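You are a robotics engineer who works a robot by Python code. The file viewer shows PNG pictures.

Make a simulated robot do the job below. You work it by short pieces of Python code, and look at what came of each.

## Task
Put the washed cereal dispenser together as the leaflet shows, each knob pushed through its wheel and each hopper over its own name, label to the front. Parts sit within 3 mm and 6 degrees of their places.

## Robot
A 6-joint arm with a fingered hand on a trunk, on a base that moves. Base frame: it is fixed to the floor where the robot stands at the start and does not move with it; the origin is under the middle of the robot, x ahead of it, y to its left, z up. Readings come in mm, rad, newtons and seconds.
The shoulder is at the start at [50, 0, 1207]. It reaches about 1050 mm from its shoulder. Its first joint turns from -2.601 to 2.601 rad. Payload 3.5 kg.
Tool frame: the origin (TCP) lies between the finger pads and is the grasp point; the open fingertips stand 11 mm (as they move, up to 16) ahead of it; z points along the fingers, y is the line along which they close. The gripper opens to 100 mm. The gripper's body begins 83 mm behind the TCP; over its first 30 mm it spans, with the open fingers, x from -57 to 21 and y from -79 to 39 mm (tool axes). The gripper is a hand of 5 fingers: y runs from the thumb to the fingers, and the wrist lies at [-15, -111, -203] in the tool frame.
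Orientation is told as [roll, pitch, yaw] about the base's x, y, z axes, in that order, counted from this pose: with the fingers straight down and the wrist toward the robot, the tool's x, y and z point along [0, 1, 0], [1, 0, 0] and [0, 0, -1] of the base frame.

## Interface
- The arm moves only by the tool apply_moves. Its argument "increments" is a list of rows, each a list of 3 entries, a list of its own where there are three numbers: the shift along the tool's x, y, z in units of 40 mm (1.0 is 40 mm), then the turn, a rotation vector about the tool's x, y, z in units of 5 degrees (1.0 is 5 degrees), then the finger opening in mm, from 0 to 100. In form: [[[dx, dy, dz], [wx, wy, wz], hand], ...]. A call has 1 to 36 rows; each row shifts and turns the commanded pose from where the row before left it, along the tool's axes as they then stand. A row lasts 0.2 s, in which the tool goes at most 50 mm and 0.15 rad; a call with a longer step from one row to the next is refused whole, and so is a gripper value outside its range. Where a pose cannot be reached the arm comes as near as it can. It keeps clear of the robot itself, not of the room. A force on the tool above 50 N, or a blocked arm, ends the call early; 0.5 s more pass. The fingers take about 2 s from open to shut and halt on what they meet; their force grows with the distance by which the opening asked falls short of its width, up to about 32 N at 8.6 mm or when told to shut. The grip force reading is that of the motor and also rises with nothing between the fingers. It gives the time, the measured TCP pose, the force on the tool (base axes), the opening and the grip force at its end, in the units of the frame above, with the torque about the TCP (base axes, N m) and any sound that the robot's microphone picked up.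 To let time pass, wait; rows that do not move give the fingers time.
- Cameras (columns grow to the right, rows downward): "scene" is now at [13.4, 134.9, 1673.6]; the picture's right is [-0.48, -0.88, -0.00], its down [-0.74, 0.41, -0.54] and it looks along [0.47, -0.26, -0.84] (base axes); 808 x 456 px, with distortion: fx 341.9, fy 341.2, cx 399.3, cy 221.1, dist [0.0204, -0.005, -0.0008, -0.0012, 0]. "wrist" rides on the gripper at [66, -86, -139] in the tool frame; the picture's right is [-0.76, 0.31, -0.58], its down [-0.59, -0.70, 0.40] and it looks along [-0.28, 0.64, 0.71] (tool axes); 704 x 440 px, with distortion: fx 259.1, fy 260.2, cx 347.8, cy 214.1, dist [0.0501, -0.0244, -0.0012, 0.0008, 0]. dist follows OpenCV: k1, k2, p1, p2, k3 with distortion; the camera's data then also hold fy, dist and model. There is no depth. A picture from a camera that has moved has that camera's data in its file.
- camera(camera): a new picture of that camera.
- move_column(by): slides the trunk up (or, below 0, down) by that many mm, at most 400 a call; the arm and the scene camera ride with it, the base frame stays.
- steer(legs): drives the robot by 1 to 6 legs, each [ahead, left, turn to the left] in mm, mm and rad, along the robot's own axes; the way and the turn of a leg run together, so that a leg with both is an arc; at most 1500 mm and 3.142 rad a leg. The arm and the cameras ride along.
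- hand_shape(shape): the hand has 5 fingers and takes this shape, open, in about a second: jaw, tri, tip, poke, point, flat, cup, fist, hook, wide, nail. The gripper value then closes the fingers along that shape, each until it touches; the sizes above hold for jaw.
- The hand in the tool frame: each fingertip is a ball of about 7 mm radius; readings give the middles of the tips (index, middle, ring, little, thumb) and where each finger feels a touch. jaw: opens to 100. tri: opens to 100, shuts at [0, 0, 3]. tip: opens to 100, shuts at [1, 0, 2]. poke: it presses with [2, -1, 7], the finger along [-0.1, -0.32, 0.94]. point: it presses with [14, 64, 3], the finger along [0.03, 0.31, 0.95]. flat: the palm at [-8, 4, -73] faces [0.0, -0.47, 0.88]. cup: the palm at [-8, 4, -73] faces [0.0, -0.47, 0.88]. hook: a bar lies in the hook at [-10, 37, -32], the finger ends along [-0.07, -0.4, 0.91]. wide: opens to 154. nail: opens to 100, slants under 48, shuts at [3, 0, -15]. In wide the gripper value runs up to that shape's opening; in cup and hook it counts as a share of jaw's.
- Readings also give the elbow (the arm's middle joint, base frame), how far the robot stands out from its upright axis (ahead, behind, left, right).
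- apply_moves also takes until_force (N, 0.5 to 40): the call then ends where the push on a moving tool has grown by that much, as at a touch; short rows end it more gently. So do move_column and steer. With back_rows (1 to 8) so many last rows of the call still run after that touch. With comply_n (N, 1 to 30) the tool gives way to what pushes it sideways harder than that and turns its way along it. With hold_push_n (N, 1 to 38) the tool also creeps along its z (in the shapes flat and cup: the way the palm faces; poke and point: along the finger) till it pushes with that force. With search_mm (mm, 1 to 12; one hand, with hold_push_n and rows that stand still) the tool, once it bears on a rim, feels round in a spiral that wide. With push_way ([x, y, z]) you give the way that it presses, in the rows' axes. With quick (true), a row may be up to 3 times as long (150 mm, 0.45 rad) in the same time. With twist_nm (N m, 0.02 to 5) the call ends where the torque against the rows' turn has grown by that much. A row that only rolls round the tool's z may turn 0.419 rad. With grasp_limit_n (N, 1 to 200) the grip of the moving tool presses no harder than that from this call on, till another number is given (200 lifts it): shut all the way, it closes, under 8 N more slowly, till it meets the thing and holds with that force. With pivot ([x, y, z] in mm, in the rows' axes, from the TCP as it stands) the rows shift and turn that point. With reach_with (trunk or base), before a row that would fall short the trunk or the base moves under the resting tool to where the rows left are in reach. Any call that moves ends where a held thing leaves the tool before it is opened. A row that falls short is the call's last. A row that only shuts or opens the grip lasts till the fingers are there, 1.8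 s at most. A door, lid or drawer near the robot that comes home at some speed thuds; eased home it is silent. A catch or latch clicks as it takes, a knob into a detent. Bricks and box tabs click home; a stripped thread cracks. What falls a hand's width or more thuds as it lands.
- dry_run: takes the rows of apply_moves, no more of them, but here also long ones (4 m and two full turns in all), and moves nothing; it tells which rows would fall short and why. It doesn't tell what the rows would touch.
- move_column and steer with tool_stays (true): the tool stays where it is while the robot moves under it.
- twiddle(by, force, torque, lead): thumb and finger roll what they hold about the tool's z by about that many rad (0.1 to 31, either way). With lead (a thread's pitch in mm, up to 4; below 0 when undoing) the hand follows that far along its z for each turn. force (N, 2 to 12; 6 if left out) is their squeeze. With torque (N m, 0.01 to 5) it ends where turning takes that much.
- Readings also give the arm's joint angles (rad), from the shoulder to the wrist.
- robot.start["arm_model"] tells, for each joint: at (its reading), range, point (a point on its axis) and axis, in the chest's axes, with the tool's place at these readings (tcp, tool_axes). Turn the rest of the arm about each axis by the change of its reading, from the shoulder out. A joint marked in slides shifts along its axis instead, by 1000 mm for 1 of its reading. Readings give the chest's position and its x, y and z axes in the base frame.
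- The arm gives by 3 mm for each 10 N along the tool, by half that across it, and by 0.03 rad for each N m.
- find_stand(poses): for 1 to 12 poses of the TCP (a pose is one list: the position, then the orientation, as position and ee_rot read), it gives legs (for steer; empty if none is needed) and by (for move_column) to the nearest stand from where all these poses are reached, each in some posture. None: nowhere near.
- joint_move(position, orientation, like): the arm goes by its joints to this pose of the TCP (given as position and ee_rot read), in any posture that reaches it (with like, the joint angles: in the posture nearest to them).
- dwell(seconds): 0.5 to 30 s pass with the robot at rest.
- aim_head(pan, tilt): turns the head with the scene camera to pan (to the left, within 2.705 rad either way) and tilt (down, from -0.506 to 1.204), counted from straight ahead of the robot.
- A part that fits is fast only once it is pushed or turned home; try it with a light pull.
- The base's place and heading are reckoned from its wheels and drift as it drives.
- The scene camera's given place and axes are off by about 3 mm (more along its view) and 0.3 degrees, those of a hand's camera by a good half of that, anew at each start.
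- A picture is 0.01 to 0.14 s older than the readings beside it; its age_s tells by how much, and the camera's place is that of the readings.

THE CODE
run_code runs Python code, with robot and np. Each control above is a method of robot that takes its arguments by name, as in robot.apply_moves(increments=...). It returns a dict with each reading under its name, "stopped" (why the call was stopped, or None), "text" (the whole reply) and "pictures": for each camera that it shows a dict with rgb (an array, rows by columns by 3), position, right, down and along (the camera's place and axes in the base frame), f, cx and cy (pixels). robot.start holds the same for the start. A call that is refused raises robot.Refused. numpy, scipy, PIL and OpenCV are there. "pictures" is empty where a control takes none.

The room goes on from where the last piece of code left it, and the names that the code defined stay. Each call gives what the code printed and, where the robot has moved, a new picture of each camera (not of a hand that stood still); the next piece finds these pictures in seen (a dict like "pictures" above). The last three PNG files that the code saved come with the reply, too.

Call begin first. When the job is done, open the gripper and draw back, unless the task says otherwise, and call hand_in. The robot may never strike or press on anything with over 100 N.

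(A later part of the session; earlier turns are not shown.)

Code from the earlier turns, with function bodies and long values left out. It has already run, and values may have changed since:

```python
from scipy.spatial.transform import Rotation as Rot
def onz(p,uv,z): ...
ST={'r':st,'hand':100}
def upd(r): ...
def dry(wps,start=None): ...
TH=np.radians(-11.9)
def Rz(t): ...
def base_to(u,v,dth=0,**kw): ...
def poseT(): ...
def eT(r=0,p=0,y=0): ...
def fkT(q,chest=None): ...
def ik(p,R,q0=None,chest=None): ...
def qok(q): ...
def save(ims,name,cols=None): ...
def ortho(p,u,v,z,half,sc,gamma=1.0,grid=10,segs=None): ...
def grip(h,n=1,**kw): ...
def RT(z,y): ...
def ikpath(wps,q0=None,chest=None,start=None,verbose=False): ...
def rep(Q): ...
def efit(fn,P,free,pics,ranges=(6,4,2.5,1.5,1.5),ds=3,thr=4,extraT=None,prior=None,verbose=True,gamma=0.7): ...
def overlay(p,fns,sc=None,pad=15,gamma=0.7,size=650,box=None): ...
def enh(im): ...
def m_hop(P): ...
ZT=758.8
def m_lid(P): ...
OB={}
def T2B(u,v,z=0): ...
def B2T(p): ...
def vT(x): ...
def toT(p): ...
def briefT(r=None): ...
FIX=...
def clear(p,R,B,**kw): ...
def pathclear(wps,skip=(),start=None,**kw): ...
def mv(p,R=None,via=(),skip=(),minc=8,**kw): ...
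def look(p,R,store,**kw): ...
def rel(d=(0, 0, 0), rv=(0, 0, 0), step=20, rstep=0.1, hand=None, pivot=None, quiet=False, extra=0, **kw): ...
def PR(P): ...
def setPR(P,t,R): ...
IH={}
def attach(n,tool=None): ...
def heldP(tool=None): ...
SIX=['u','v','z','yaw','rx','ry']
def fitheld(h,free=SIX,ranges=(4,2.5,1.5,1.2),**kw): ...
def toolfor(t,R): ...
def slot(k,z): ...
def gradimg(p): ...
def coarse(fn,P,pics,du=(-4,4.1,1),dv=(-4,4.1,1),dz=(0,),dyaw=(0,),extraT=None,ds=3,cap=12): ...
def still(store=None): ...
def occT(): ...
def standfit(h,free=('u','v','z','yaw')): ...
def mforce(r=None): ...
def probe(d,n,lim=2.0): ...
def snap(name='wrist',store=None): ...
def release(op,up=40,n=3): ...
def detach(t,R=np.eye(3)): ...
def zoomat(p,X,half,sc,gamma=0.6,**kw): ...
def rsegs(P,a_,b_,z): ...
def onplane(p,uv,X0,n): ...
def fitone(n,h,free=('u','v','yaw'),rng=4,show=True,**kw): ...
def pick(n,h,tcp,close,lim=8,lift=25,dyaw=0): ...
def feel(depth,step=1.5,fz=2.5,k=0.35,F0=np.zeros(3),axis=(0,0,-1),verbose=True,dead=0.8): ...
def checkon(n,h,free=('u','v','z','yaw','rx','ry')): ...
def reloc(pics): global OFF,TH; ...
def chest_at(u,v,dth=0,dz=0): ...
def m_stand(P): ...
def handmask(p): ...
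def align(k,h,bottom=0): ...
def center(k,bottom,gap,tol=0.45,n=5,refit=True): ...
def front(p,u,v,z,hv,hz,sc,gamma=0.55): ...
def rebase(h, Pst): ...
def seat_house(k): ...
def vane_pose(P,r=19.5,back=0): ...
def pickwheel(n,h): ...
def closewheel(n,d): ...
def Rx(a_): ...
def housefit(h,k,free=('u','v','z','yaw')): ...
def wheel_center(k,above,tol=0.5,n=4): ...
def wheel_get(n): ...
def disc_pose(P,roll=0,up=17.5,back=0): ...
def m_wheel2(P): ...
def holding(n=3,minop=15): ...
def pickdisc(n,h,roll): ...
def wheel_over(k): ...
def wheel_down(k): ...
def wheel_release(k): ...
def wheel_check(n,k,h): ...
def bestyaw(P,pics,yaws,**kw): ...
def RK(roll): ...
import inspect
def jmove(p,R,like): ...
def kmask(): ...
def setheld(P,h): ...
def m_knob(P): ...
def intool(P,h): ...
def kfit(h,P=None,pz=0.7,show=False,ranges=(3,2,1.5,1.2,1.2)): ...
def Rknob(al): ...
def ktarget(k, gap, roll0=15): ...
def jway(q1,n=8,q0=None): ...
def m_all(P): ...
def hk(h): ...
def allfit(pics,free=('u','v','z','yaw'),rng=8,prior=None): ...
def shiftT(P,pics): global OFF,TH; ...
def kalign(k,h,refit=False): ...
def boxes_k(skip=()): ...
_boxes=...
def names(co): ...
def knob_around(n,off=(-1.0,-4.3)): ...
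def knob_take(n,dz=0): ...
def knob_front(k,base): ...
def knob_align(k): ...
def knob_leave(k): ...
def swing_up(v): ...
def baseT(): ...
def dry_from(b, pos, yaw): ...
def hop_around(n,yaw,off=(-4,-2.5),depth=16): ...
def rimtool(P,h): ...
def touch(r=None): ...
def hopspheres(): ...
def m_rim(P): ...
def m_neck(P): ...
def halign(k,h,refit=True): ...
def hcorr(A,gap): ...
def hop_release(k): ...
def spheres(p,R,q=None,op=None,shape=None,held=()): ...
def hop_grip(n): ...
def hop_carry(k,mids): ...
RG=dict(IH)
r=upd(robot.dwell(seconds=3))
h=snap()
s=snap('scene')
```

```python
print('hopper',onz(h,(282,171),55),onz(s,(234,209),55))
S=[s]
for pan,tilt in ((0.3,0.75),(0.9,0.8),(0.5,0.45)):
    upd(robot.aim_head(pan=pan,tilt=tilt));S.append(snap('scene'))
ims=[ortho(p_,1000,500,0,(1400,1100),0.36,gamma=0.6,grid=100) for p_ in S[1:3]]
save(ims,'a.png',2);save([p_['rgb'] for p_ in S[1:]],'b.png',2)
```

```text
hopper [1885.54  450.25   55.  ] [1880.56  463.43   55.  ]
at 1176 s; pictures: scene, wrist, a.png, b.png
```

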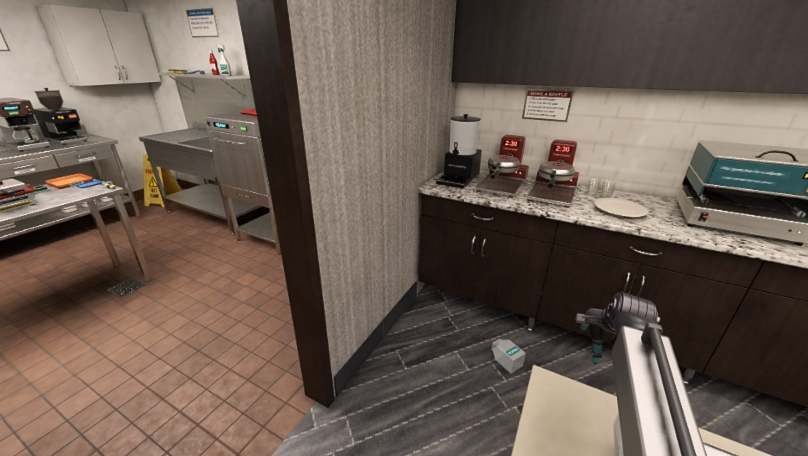

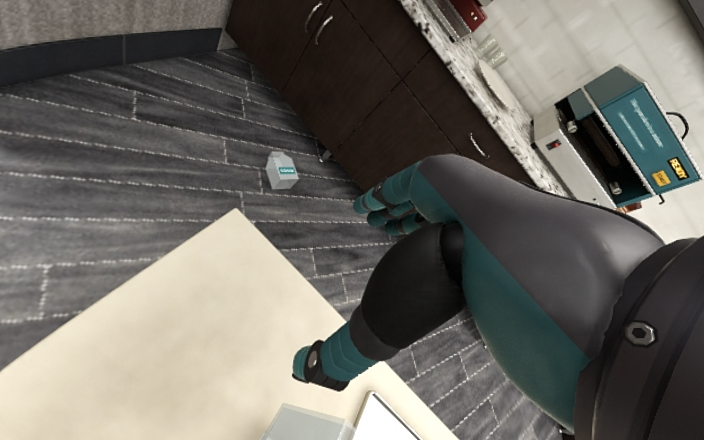

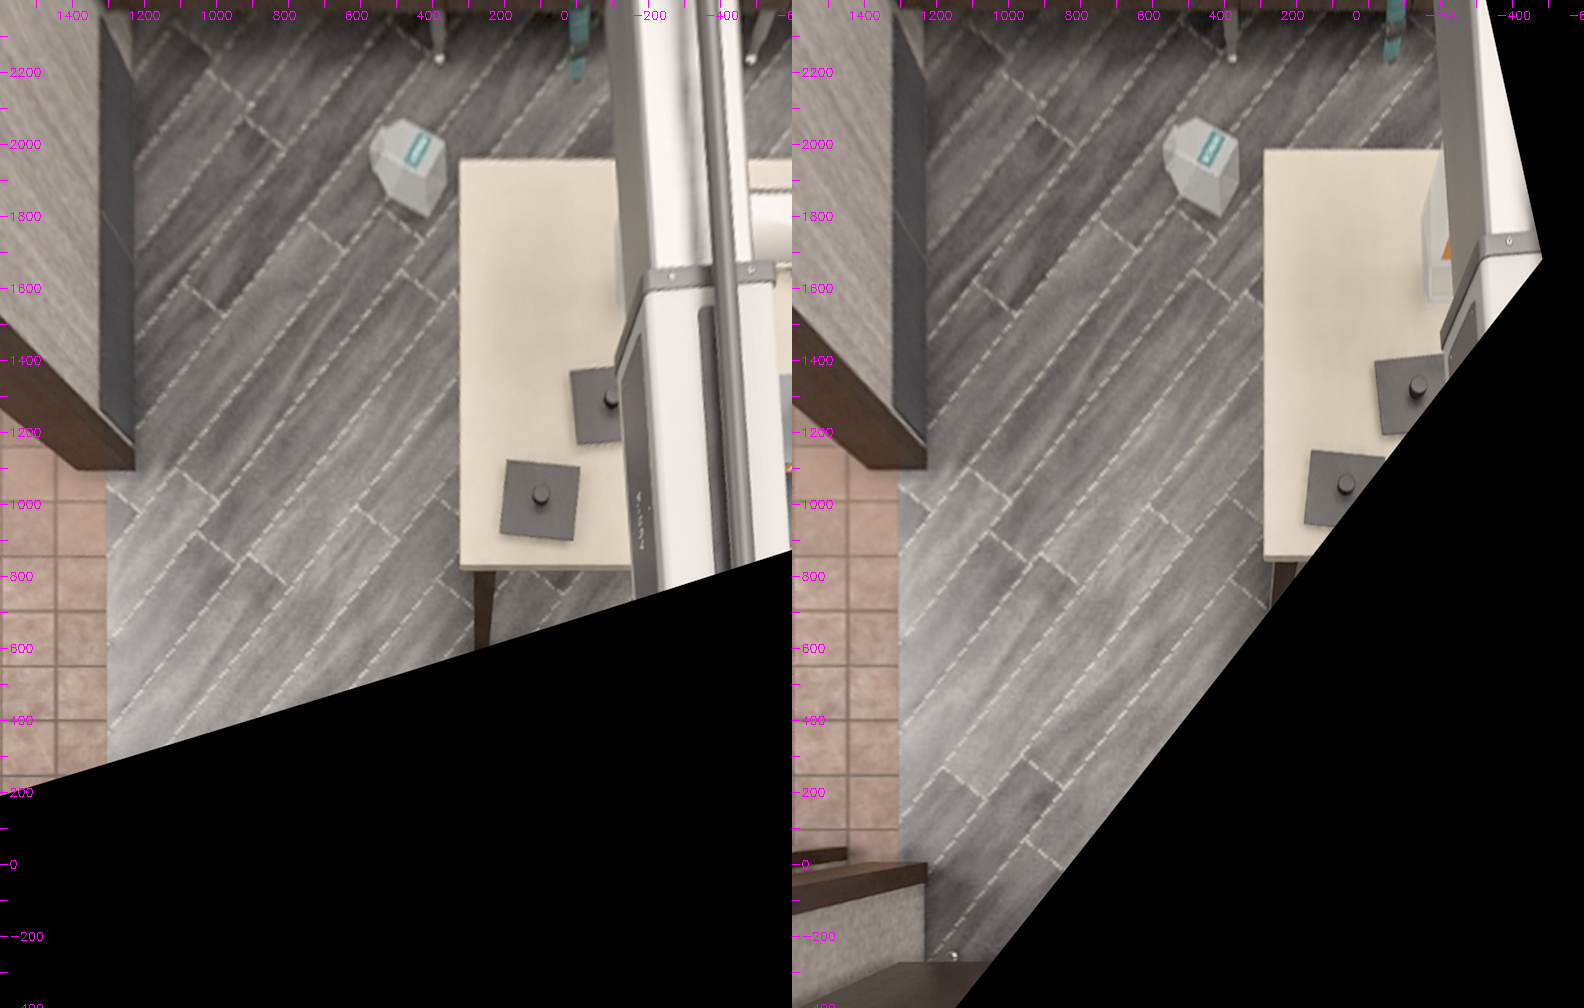

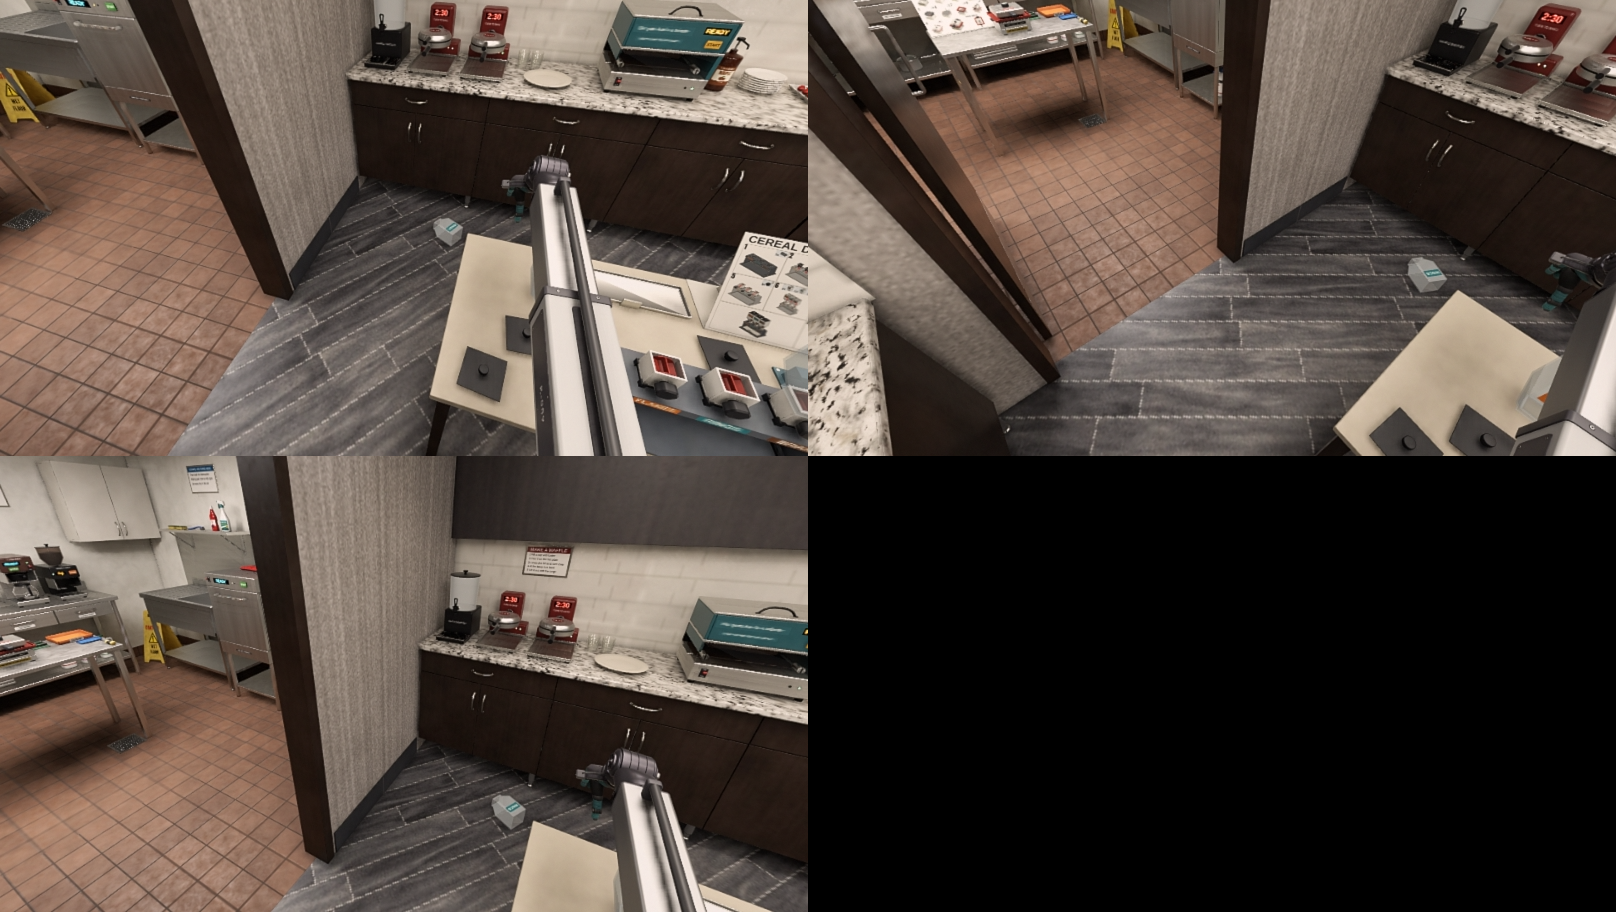

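```python
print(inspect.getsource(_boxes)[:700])
OB.pop('RINGS',None)
mv((900,100,1250),eT(0,0,0),via=[((1000,150,1150),eT(0,0,5))],step=40,quiet=True)
mv((770,91,1260),eT(0,0,0),step=40)
upd(robot.hand_shape(shape='jaw'));grip(40,3)
print(ST['r']['stands out'])
upd(robot.aim_head(pan=1.2,tilt=0.9))
base_to(190,430);base_to(190,775)
upd(robot.aim_head(pan=0.0,tilt=0.8));s=snap('scene')
save([ortho(s,1300,700,0,(1100,800),0.45,gamma=0.6,grid=100),ortho(s,900,300,ZT,(500,400),0.9,gamma=1,grid=100)],'a.png',2)
```

```text
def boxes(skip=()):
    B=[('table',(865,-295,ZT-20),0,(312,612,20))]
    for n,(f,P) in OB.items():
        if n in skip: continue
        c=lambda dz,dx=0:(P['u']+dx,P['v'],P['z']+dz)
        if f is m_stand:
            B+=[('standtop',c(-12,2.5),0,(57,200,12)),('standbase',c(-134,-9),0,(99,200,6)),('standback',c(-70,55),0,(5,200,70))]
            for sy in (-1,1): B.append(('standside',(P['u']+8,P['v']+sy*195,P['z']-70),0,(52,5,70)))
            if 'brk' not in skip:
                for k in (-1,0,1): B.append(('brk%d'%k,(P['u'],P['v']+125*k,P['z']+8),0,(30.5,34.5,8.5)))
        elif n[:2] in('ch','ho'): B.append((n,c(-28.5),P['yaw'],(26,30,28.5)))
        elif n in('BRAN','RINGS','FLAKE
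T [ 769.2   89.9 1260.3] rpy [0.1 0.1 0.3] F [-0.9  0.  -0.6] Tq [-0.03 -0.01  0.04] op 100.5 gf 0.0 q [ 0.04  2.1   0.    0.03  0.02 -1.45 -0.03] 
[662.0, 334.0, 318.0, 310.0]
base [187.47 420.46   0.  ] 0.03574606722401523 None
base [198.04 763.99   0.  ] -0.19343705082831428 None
at 1191 s; pictures: scene, wrist, a.png
```

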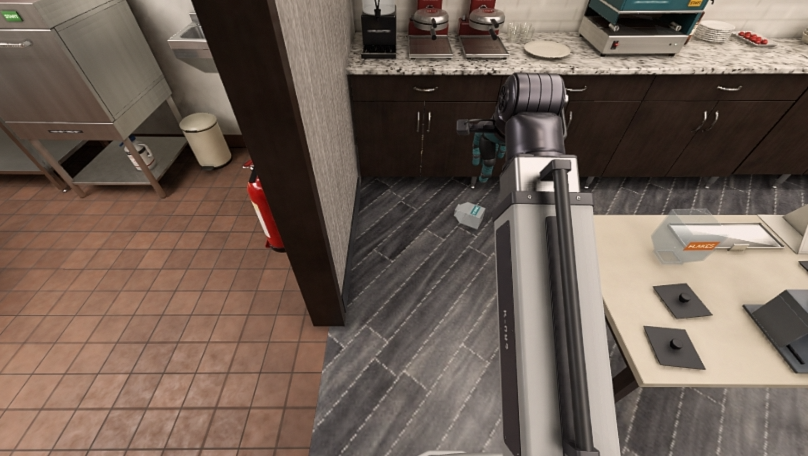

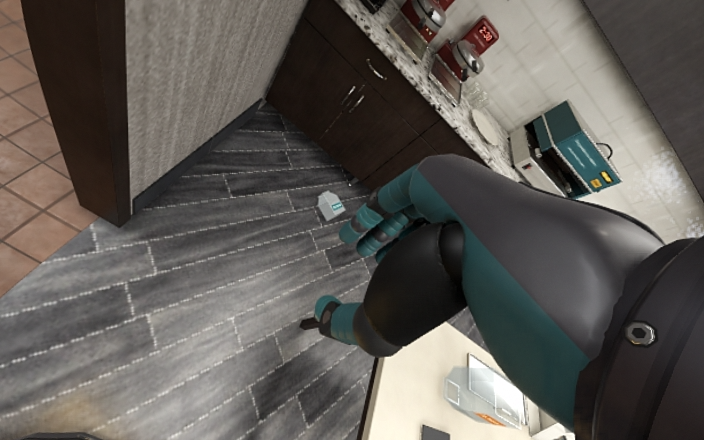

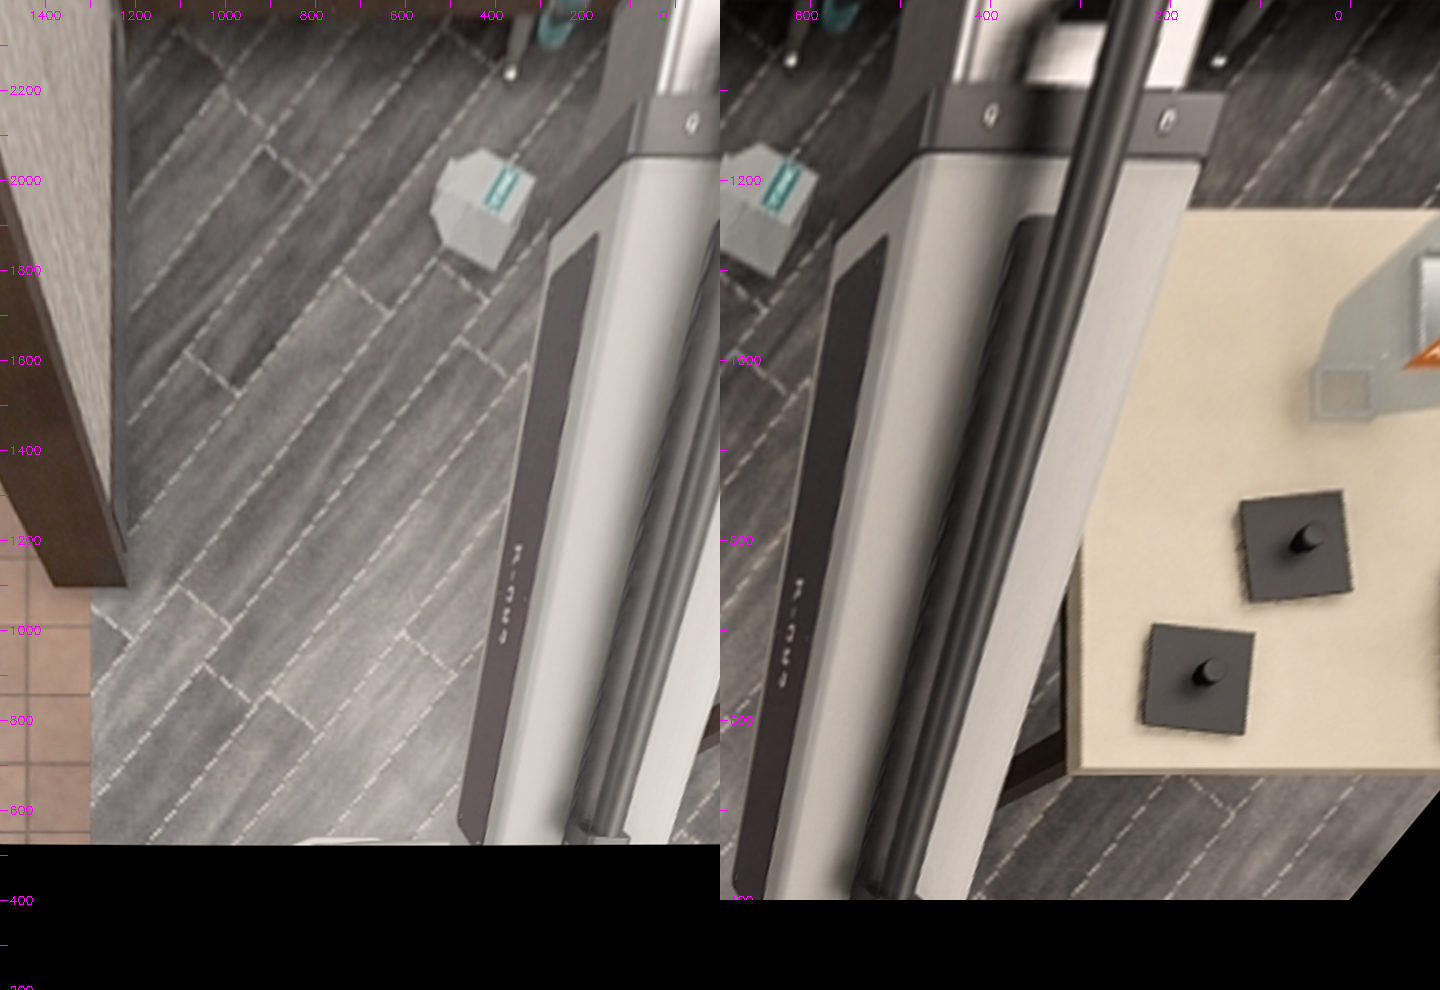

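```python
HOP=dict(RG['P'])
def m_lie(Q):
    a_=np.radians(Q['yaw']);z=np.array([-np.cos(a_),-np.sin(a_),0]);x=np.array([0,0,-1.]);R=np.array([x,np.cross(z,x),z]).T
    return m_hop(setPR(HOP,np.array([Q['u'],Q['v'],Q['z']])-z*HOP['H'],R))   # Q: centre of the mouth, yaw of the way into it
hw=snap();Q=dict(u=1835,v=380,z=55,yaw=54)
Q=coarse(m_lie,Q,[s,hw],(-40,41,4),(-40,41,4),dyaw=(-8,-4,0,4,8),ds=8);Q=efit(m_lie,Q,['u','v','yaw'],[s,hw],ranges=(2,1.5,1.2),ds=6);QL=Q
save([overlay(p_,m_lie(Q),size=600) for p_ in (s,hw)],'a.png',2)
def Rlie(yaw,pitch=0):
    a_=np.radians(yaw);z=np.array([np.cos(a_),np.sin(a_),0]);R=RT(z,(0,0,-1));return R@Rot.from_euler('x',-pitch,degrees=True).as_matrix()
print(Rlie(54,30).round(2))
Rg=Rlie(Q['yaw']);pg=np.array([Q['u'],Q['v'],110])+Rg[:,2]*65
for b in [(1100,775),(1200,775),(1300,775),(1400,775),(1500,775),(1350,700)]:
  for q00 in ([-0.8,1.1,0,0.2,1.5,-1.5,0],[-0.8,1.1,0,0.2,-1.5,1.5,0],[-0.8,1.1,0,0.2,-1.5,1.5,2],[-0.8,1.1,0,0.2,1.5,-1.5,-2]):
    ch=chest_at(*b,dz=-700);q=ik(pg,Rg,np.array(q00,float),ch);q2=ik(pg-Rg[:,2]*100,Rg,q,ch);e=np.linalg.norm(fkT(q,ch)[0]-pg)
    if e<1: print(b,q.round(2),qok(q),q2.round(2),qok(q2))
```

```text
code43:10: UserWarning: Gimbal lock detected. Setting third angle to zero since it is not possible to uniquely determine all angles.
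  Q=dict(P,yaw=P['yaw']+yw);S_,T_=fn(Q);si,tt=samples(S_,ds)
code25:64: UserWarning: Gimbal lock detected. Setting third angle to zero since it is not possible to uniquely determine all angles.
  S_,T_=fn(P);si,tt=samples(S_,ds)
code25:83: UserWarning: Gimbal lock detected. Setting third angle to zero since it is not possible to uniquely determine all angles.
  Q=dict(P);Q.update(zip(free,x));X=pt(fn(Q)[0])
{'u': 1842.9, 'v': 377.3, 'yaw': 63.2} n 434 med 0.26 in 0.84
code184:7: UserWarning: Gimbal lock detected. Setting third angle to zero since it is not possible to uniquely determine all angles.
  save([overlay(p_,m_lie(Q),size=600) for p_ in (s,hw)],'a.png',2)
[[ 0.81 -0.29  0.51]
 [-0.59 -0.4   0.7 ]
 [ 0.   -0.87 -0.5 ]]
(1100, 775) [ 0.7   1.23  0.    0.37  0.89 -1.54  1.16] False [ 0.81  1.24  0.    0.4   0.85 -1.63  1.1 ] False
(1100, 775) [ 0.7   1.23  0.    0.37 -2.25  1.54 -1.98] False [ 0.81  1.24  0.    0.4  -2.29  1.63 -2.04] False
(1100, 775) [ 0.7   1.23  0.    0.37 -2.25  1.54  4.3 ] False [ 0.81  1.24  0.    0.4  -2.29  1.63  4.24] False
(1100, 775) [ 0.7   1.23  0.    0.37  0.89 -1.54 -5.12] False [ 0.81  1.24  0.    0.4   0.85 -1.63 -5.18] False
(1200, 775) [ 0.78  1.2   0.    0.3   0.86 -1.58  1.09] True [ 0.91  1.21  0.    0.34  0.81 -1.68  1.02] False
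(1200, 775) [ 0.78  1.2   0.    0.3  -2.28  1.58 -2.06] True [ 0.91  1.21  0.    0.34 -2.33  1.68 -2.12] False
(1200, 775) [ 0.78  1.2   0.    0.3  -2.28  1.58  4.23] False [ 0.91  1.21  0.    0.34 -2.33  1.68  4.16] False
(1200, 775) [ 0.78  1.2   0.    0.3   0.86 -1.58 -5.2 ] False [ 0.91  1.21  0.    0.34  0.81 -1.68 -5.26] False
(1300, 775) [ 0.89  1.16  0.    0.24  0.82 -1.63  0.99] True [ 1.02  1.19  0.    0.28  0.76 -1.74  0.93] True
(1300, 775) [ 0.89  1.16  0.    0.24 -2.32  1.63 -2.15] True [ 1.02  1.19  0.    0.28 -2.38  1.74 -2.21] True
(1300, 775) [ 0.89  1.16  0.    0.24 -2.32  1.63  4.14] False [ 1.02  1.19  0.    0.28 -2.38  1.74  4.07] False
(1300, 775) [ 0.89  1.16  0.    0.24  0.82 -1.63 -5.29] False [ 1.02  1.19  0.    0.28  0.76 -1.74 -5.36] False
(1400, 775) [ 1.02  1.13  0.    0.19  0.76 -1.69  0.89] True [ 1.15  1.16  0.    0.24  0.69 -1.8   0.82] True
(1400, 775) [ 1.02  1.13  0.    0.19 -2.39  1.69 -2.26] True [ 1.15  1.16  0.    0.24 -2.45  1.8  -2.32] True
(1400, 775) [ 1.02  1.13  0.    0.19 -2.39  1.69  4.03] False [ 1.15  1.16  0.    0.24 -2.45  1.8   3.96] False
(1400, 775) [ 1.02  1.13  0.    0.19  0.76 -1.69 -5.4 ] False [ 1.15  1.16  0.    0.24  0.69 -1.8  -5.46] False
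(1500, 775) [ 1.17  1.1   0.    0.15  0.67 -1.76  0.76] True [ 1.3   1.14  0.    0.21  0.6  -1.86  0.7 ] True
(1500, 775) [ 1.17  1.1   0.    0.15 -2.47  1.76 -2.38] True [ 1.3   1.14  0.    0.21 -2.54  1.86 -2.44] True
(1500, 775) [ 1.17  1.1   0.    0.15 -2.47  1.76  3.9 ] False [ 1.3   1.14  0.    0.21 -2.54  1.86  3.84] False
(1500, 775) [ 1.17  1.1   0.    0.15  0.67 -1.76 -5.52] False [ 1.3   1.14  0.    0.21  0.6  -1.86 -5.59] False
(1350, 700) [ 0.88  1.11  0.    0.16  0.82 -1.59  0.96] True [ 1.03  1.14  0.    0.2   0.75 -1.7   0.89] True
(1350, 700) [ 0.88  1.11  0.    0.16 -2.32  1.59 -2.18] True [ 1.03  1.14  0.    0.2  -2.39  1.7  -2.25] True
(1350, 700) [ 0.88  1.11  0.    0.16 -2.32  1.59  4.1 ] False [ 1.03  1.14  0.    0.2  -2.39  1.7   4.03] False
(1350, 700) [ 0.88  1.11  0.    0.16  0.82 -1.59 -5.32] False [ 1.03  1.14  0.    0.2   0.75 -1.7  -5.39] False
at 1191 s; pictures: a.png
```

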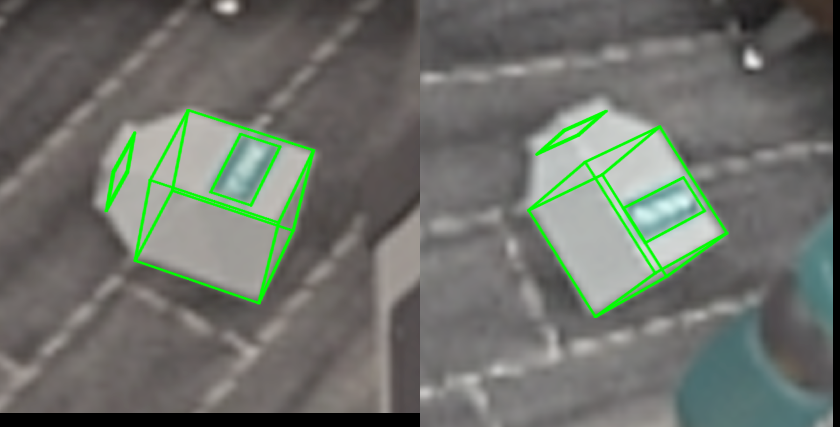

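```python
import warnings;warnings.filterwarnings('ignore')
upd(robot.aim_head(pan=0.0,tilt=1.1))
r=base_to(700,770);s=snap('scene');s1=s
assert not r['stopped']
save([ortho(s,1200,770,0,(600,700),0.6,gamma=0.6,grid=100),ortho(s,1000,400,ZT,(300,300),1.2,gamma=1,grid=50)],'a.png',2)
```

```text
base [694.48 774.57   0.  ] 0.0930418467370976 None
at 1195 s; pictures: scene, wrist, a.png
```

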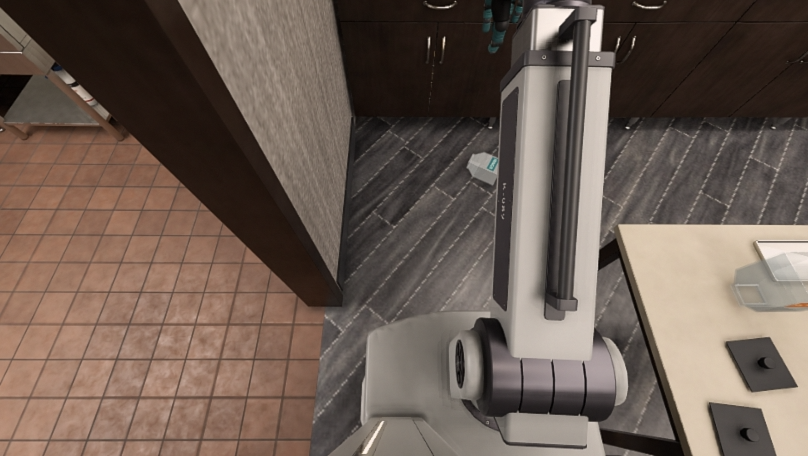

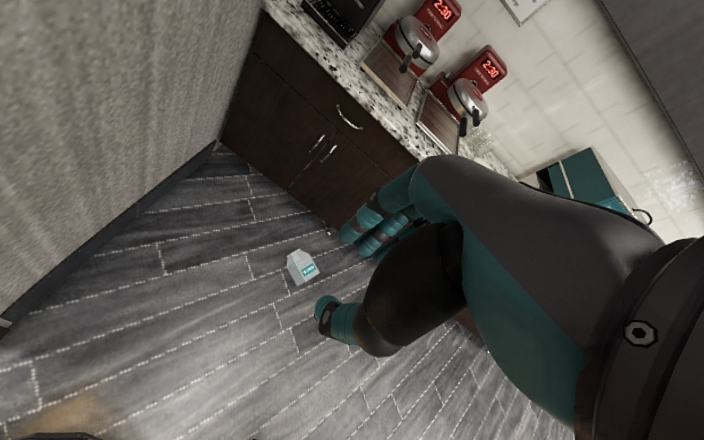

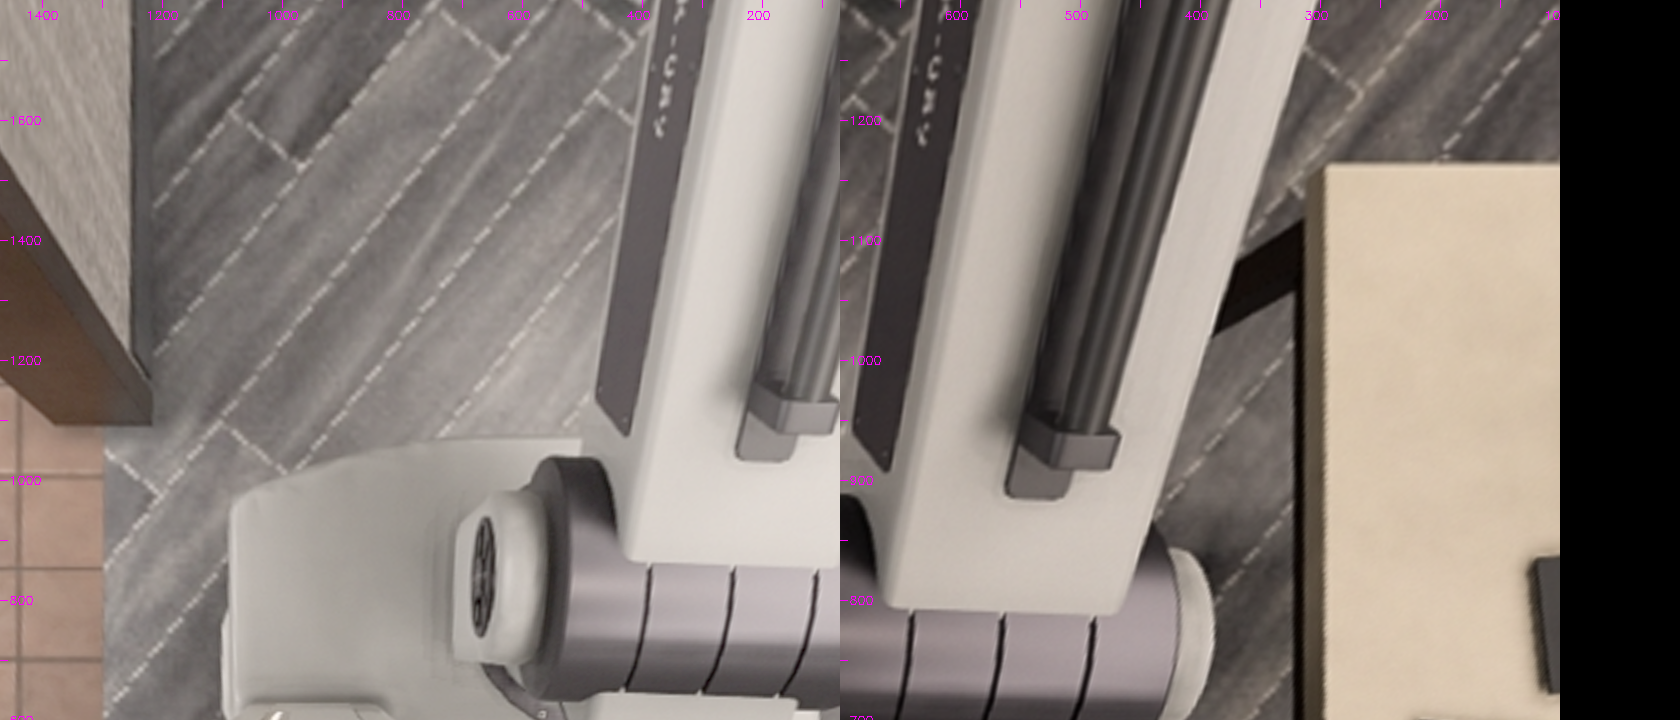

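```python
r=base_to(1310,755);assert not r['stopped']
FIX+= [('floor',(1000,0,-50),0,(3000,3000,50)),('wall',(1700,1320,1000),0,(620,105,1000)),('counter',(2450,0,450),0,(300,2000,470)),('leg',(1130,265,370),0,(30,30,370))]
print(ST['r']['stands out']);briefT()
upd(robot.move_column(by=-350));upd(robot.move_column(by=-345));briefT();print(ST['r']['trunk travel left (down, up)'],ST['r']['chest position'])
upd(robot.aim_head(pan=-0.6,tilt=0.9))
```

```text
base [1315.12  760.94    0.  ] 0.3222249647894271 None
[662.0, 340.0, 310.0, 310.0]
T [1919.5  762.9 1260.8] rpy [-0.1  0.1  0.4] F [-0.4 -0.3 -0.8] Tq [ 0.   -0.01 -0.01] op 40.6 gf 0.1 q [ 0.04  2.09  0.    0.03  0.02 -1.45 -0.04] 
T [1920.5  762.   566.2] rpy [-0.1  0.1  0.4] F [-0.2  0.1  0.2] Tq [-0.01  0.02  0.  ] op 40.6 gf 0.1 q [ 0.04  2.09  0.    0.03  0.02 -1.45 -0.04] 
[-7.0, 703.0] [1449.0, 466.2, 514.9]
at 1210 s; pictures: scene, wrist
```

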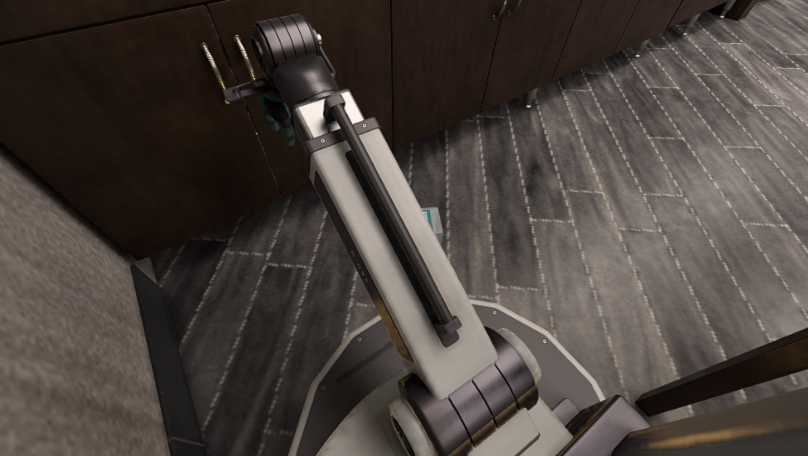

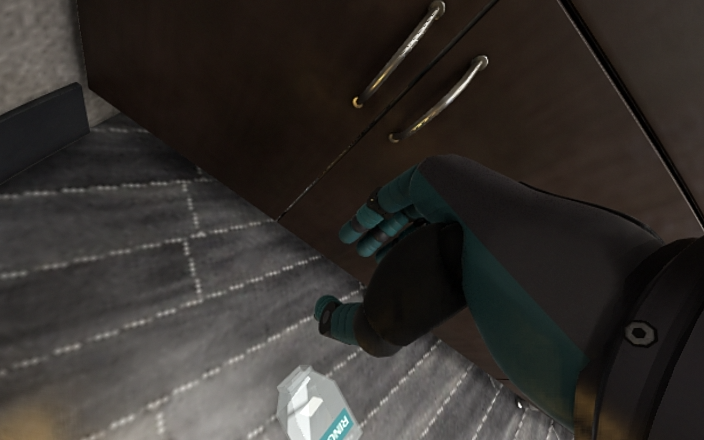

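```python
def liebox(Q):
    a_=np.radians(Q['yaw']);return ('lying',(Q['u']+90*np.cos(a_),Q['v']+90*np.sin(a_),55),Q['yaw'],(90,55,55))
FIX.append(liebox(QL))
LP_=[];h1=look((1880,430,330),eT(0,0,10),LP_,step=40);briefT()
h2=look((1830,330,260),eT(0,0,35),LP_,step=40);briefT()
Q=coarse(m_lie,QL,LP_,(-24,25,2),(-24,25,2),dyaw=(-3,-1.5,0,1.5,3),ds=6);Q=efit(m_lie,Q,['u','v','z','yaw'],LP_,ranges=(2.5,1.5,1.2),ds=4);QL=Q;FIX[-1]=liebox(Q)
save([overlay(p_,m_lie(Q),size=750) for p_ in LP_],'a.png',2)
```

```text
T [1879.7  430.3  329.4] rpy [ 0.2  0.  10. ] F [ 1.1 -0.1  0.3] Tq [-0.02  0.01  0.02] op 40.6 gf 0.1 q [ 0.74  1.6   0.    0.07  0.53 -1.22 -0.99] 
    mean force: [0.1, 0.21, 0.18]
T [1828.4  331.9  259.4] rpy [-0.2 -0.2 34.7] F [-0.9 -0.5  0.6] Tq [-0.01 -0.01  0.02] op 40.6 gf 0.1 q [ 0.94  1.49  0.    0.15  0.65 -1.48 -1.6 ] 
    mean force: [-0.02, -0.14, 0.25]
{'u': 1836.7, 'v': 379.9, 'z': 53.7, 'yaw': 60.7} n 734 med 0.39 in 0.65
at 1215 s; pictures: scene, wrist, a.png
```

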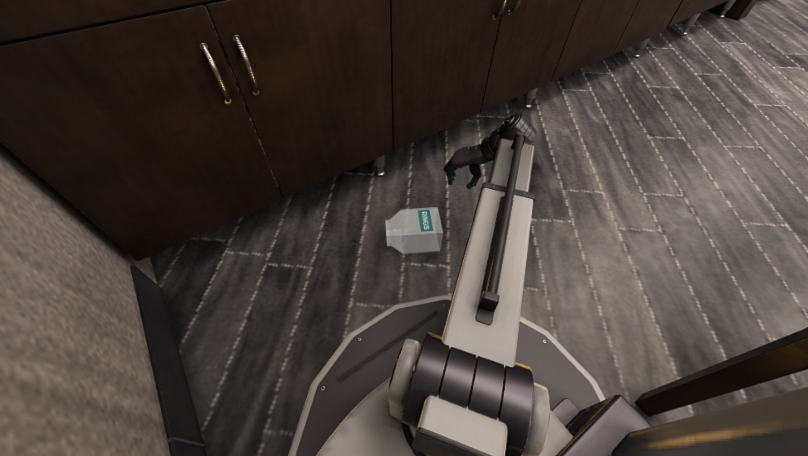

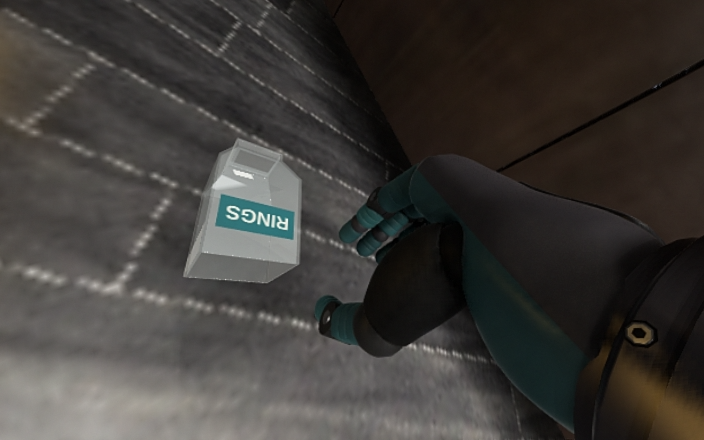

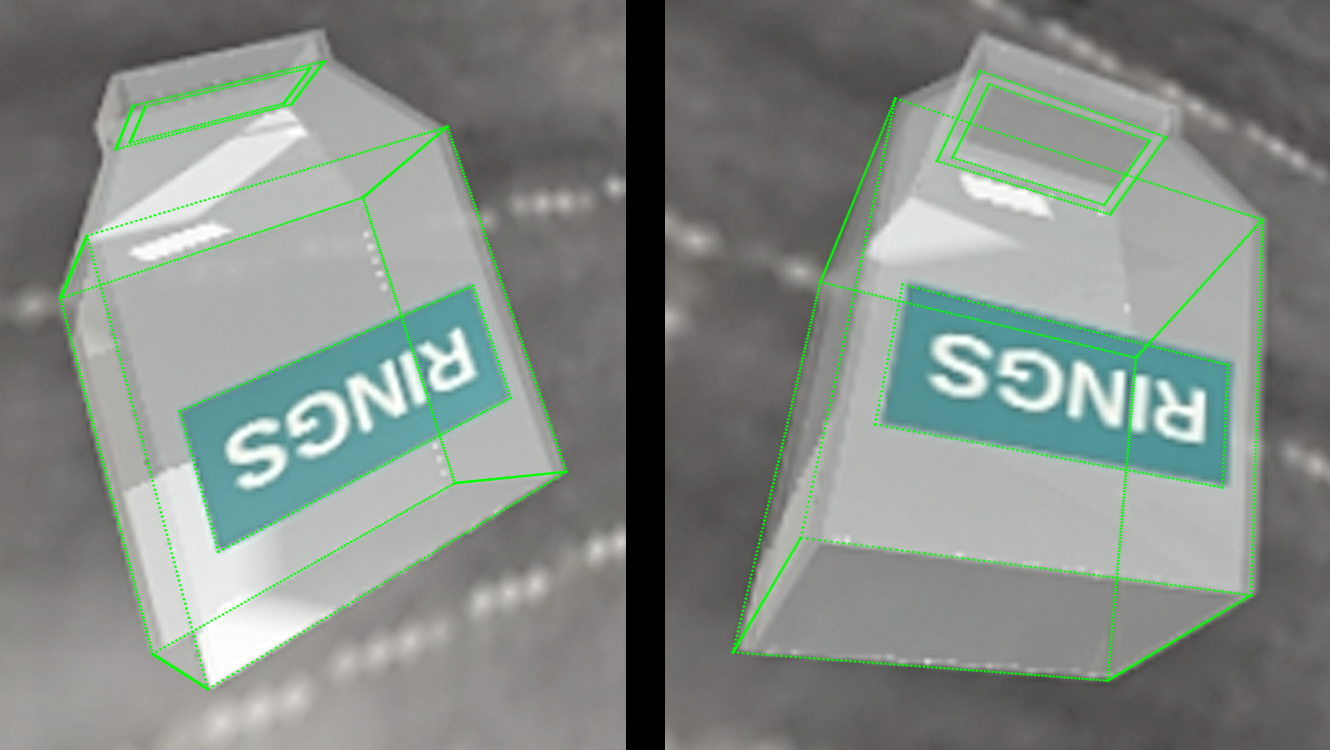

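```python
Rg=Rlie(QL['yaw']);mouth=np.array([QL['u'],QL['v'],109.]);pre=mouth+Rg[:,0]*15-Rg[:,2]*45
q1=ik(pre+np.array([0,0,60]),Rg,np.array([1.0,1.19,0,.28,0.78,-1.72,0.95]));print(q1.round(2),qok(q1))
W=jway(q1,8)+[(pre,Rg)]
for w in W: print(w[0].round(0),w[1][:,2].round(2))
print(pathclear(W));print(dry([(T2B(*w[0]),Rz(TH)@w[1]) for w in W+[(pre+Rg[:,2]*115,Rg)]]))
```

```text
[ 1.05  1.24  0.    0.25  0.78 -1.76  0.98] True
[1822.  340.  246.] [-0.11  0.22 -0.97]
[1818.  348.  236.] [-0.16  0.45 -0.88]
[1816.  353.  228.] [-0.16  0.66 -0.73]
[1818.  356.  221.] [-0.1   0.82 -0.56]
[1820.  354.  212.] [ 0.    0.93 -0.38]
[1824.  350.  201.] [ 0.15  0.97 -0.21]
[1827.  342.  187.] [ 0.32  0.94 -0.08]
[1828.  333.  169.] [ 0.49  0.87 -0.  ]
[1828.  333.  109.] [0.49 0.87 0.  ]
(34.5, 'lying', [6.0, 28.0, 3.0], [1828.0, 333.0, 139.0])
every row is in reach
at 1215 s; pictures: scene, wrist
```

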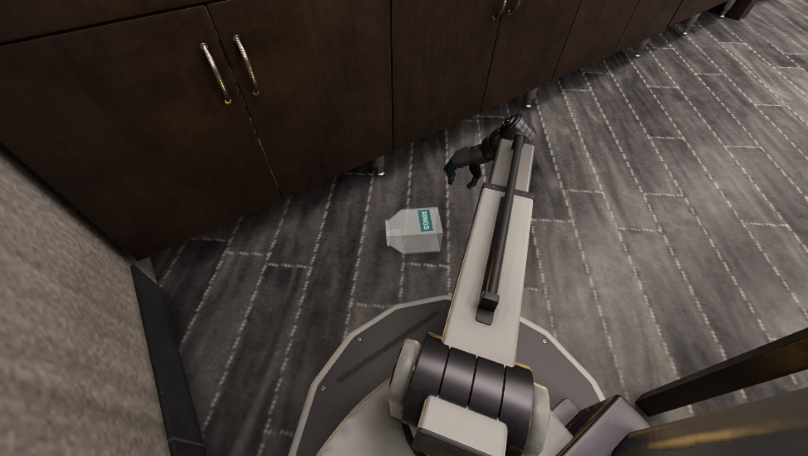

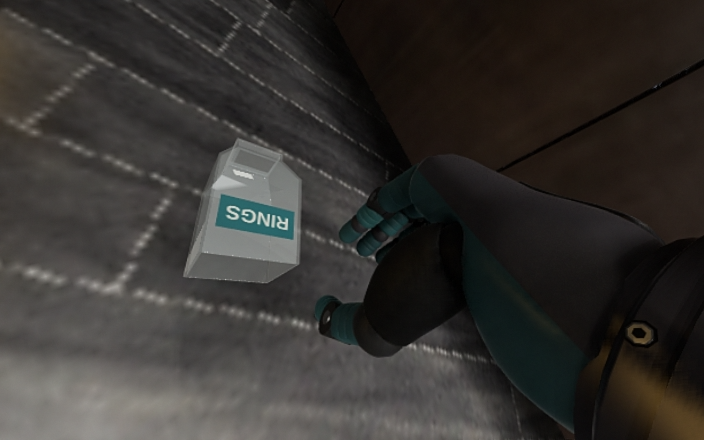

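```python
grip(34,2)
mv(*W[-1],via=W[:-1],step=30,rstep=0.12)
def liefit(h,free=('u','v','z','yaw')):
    global QL
    Q=coarse(m_lie,QL,[h],(-5,5.1,1),(-5,5.1,1),dz=(-2,0,2),ds=5);Q=efit(m_lie,Q,list(free),[h],ranges=(2.5,1.5,1.2),ds=3,thr=3);QL=Q
    tp,tR=h['tool'];a_=np.radians(Q['yaw']);print('top rim middle in tool',(tR.T@(np.array([Q['u'],Q['v'],Q['z']+54])-tp)).round(1),'axis in tool',np.degrees(tR.T@np.array([np.cos(a_),np.sin(a_),0]))[:2].round(1));return Q
h=still();Q=liefit(h);s=snap('scene')
save([overlay(h,m_lie(Q),size=800),zoomat(s,np.array([1840,380,90]),70,5.5)],'a.png',2)
```

```text
T [1828.4  332.5  108.9] rpy [-63.   89.8 178. ] F [ 0.1 -0.7  0.6] Tq [-0.03 -0.01  0.  ] op 36.0 gf 0.1 q [ 1.05  1.17  0.    0.27  0.76 -1.71  0.93] 
{'u': 1836.2, 'v': 381.5, 'z': 55.6, 'yaw': 61.0} n 444 med 0.2 in 0.89
top rim middle in tool [-15.3  -0.6  47.6] axis in tool [ 0.2 -0.3]
at 1222 s; pictures: scene, wrist, a.png
```

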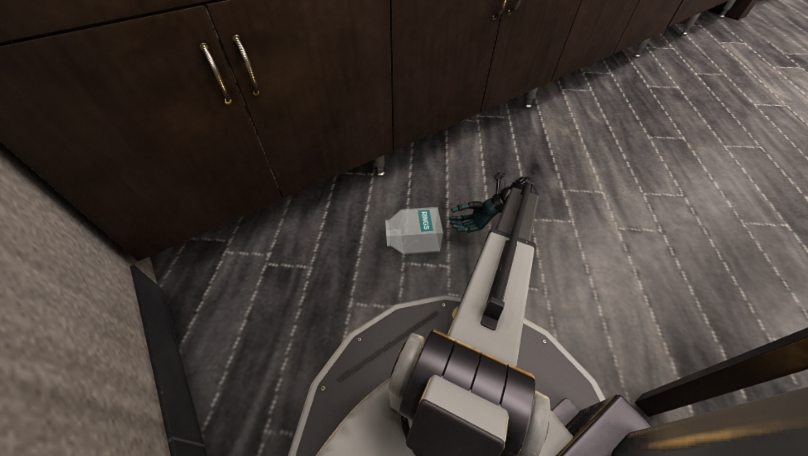

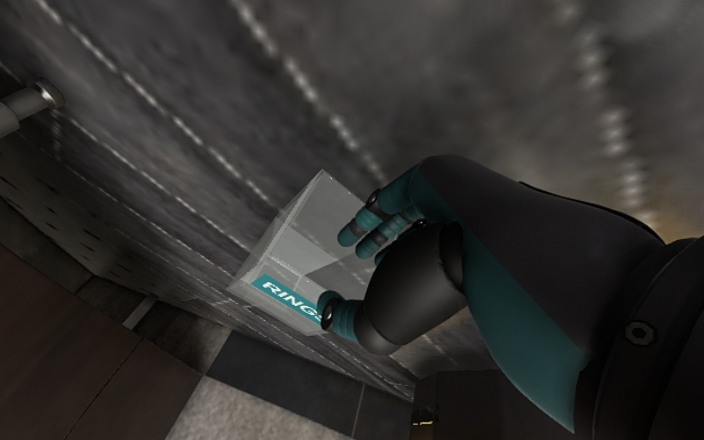

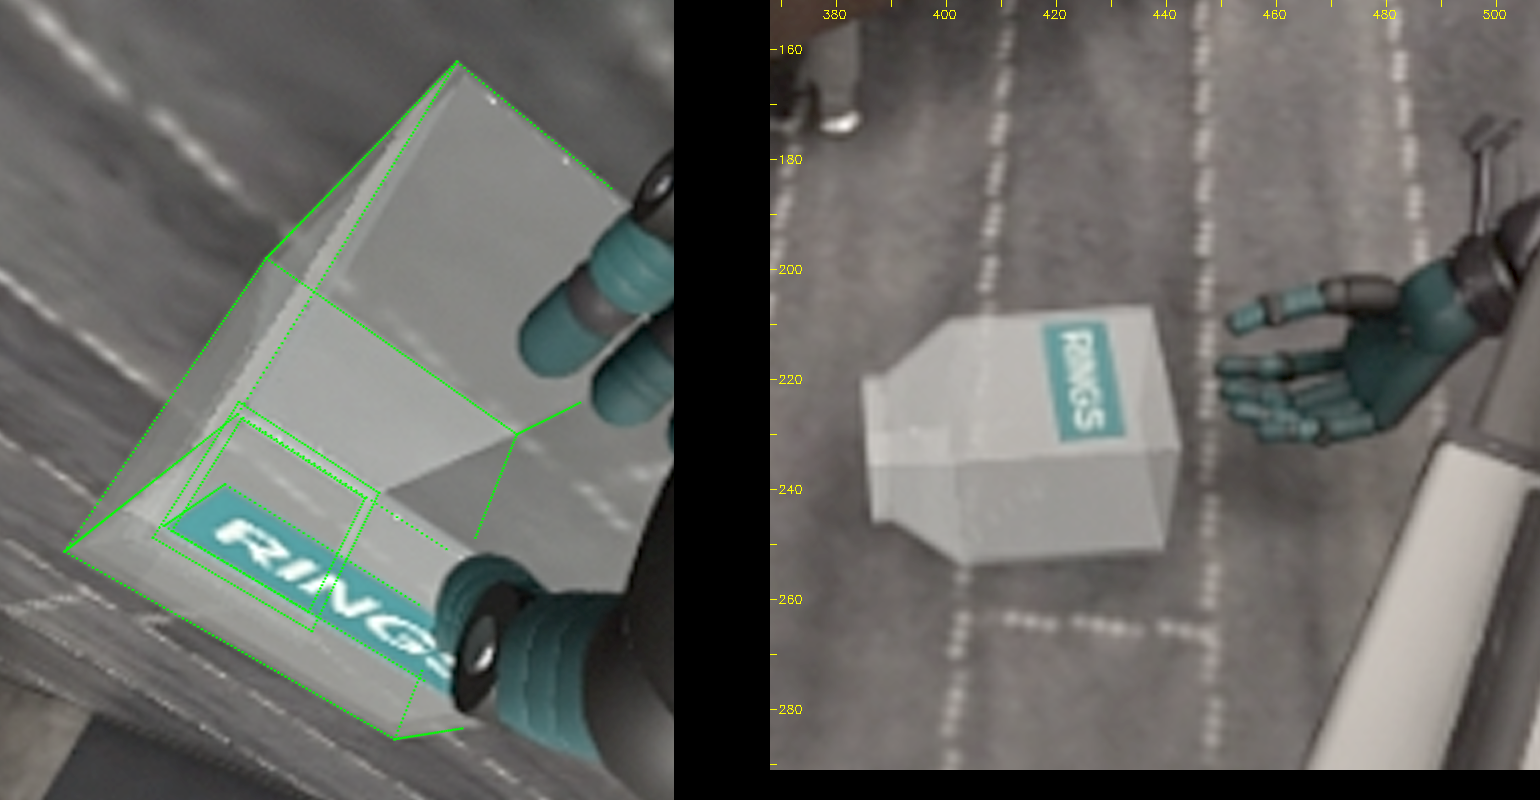

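```python
FIX[:]=[b for b in FIX if b[0]!='lying']
zt=poseT()[1][:,2]
r=rel(zt*97,step=10,until_force=3,extra=3);h=still();Q=liefit(h)
for i in range(8):
    u0=np.array([QL['u'],QL['v']]);r=rel(zt*4,step=4,quiet=True,extra=4);print(mforce().round(1),touch());h=still();Q=liefit(h)
    if np.linalg.norm(mforce())>0.8 or 'no' not in touch(r): break
s=snap('scene');save([overlay(h,m_lie(Q),size=800),zoomat(s,np.array([1860,400,90]),70,5.5)],'a.png',2)
```

```text
T [1875.7  417.8  109.8] rpy [ -39.4   89.8 -158.1] F [-0.5 -0.8  0.5] Tq [-0.    0.02  0.02] op 36.0 gf 0.1 q [ 0.92  1.14  0.    0.23  0.82 -1.61  0.99] 
    mean force: [0.35, 0.31, 0.14]
{'u': 1835.9, 'v': 382.2, 'z': 55.3, 'yaw': 61.0} n 337 med 0.22 in 0.9
top rim middle in tool [-14.9  -1.2 -50.1] axis in tool [ 0.2 -0.2]
[ 0.  -0.4 -0.1] no touch
{'u': 1837.5, 'v': 382.0, 'z': 54.9, 'yaw': 60.9} n 333 med 0.25 in 0.84
top rim middle in tool [-15.2  -0.8 -53.8] axis in tool [ 0.2 -0.3]
[ 0.2 -0.3  0.1] no touch
{'u': 1837.9, 'v': 380.3, 'z': 54.6, 'yaw': 60.9} n 334 med 0.22 in 0.81
top rim middle in tool [-15.6  -0.5 -58. ] axis in tool [ 0.2 -0.2]
[0.1 0.1 0.1] no touch
{'u': 1836.7, 'v': 380.3, 'z': 54.8, 'yaw': 60.9} n 332 med 0.22 in 0.77
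top rim middle in tool [-15.7  -1.3 -61.5] axis in tool [ 0.2 -0.2]
[ 0.1 -0.1 -0. ] no touch
{'u': 1837.2, 'v': 381.6, 'z': 54.2, 'yaw': 60.9} n 336 med 0.17 in 0.84
top rim middle in tool [-15.   -0.3 -65.1] axis in tool [ 0.2 -0.2]
[-0.1  0.  -0.2] no touch
{'u': 1837.7, 'v': 380.1, 'z': 54.4, 'yaw': 61.0} n 339 med 0.19 in 0.83
top rim middle in tool [-15.4  -0.  -69.5] axis in tool [ 0.2 -0.3]
[ 0.  -0.1  0.3] no touch
{'u': 1837.1, 'v': 380.6, 'z': 55.8, 'yaw': 61.0} n 332 med 0.18 in 0.84
top rim middle in tool [-15.6  -0.1 -73.8] axis in tool [ 0.2 -0.2]
[-0.9 -0.7 -0.4] no touch
{'u': 1836.3, 'v': 382.8, 'z': 55.4, 'yaw': 60.6} n 329 med 0.16 in 0.85
top rim middle in tool [-16.2  -0.9 -77.2] axis in tool [ 0.5 -0.2]
[-0.7 -0.4 -0.1] no touch
{'u': 1839.5, 'v': 385.5, 'z': 54.6, 'yaw': 60.1} n 304 med 0.16 in 0.83
top rim middle in tool [-16.7  -0.6 -77.6] axis in tool [ 1.  -0.2]
at 1242 s; pictures: scene, wrist, a.png
```

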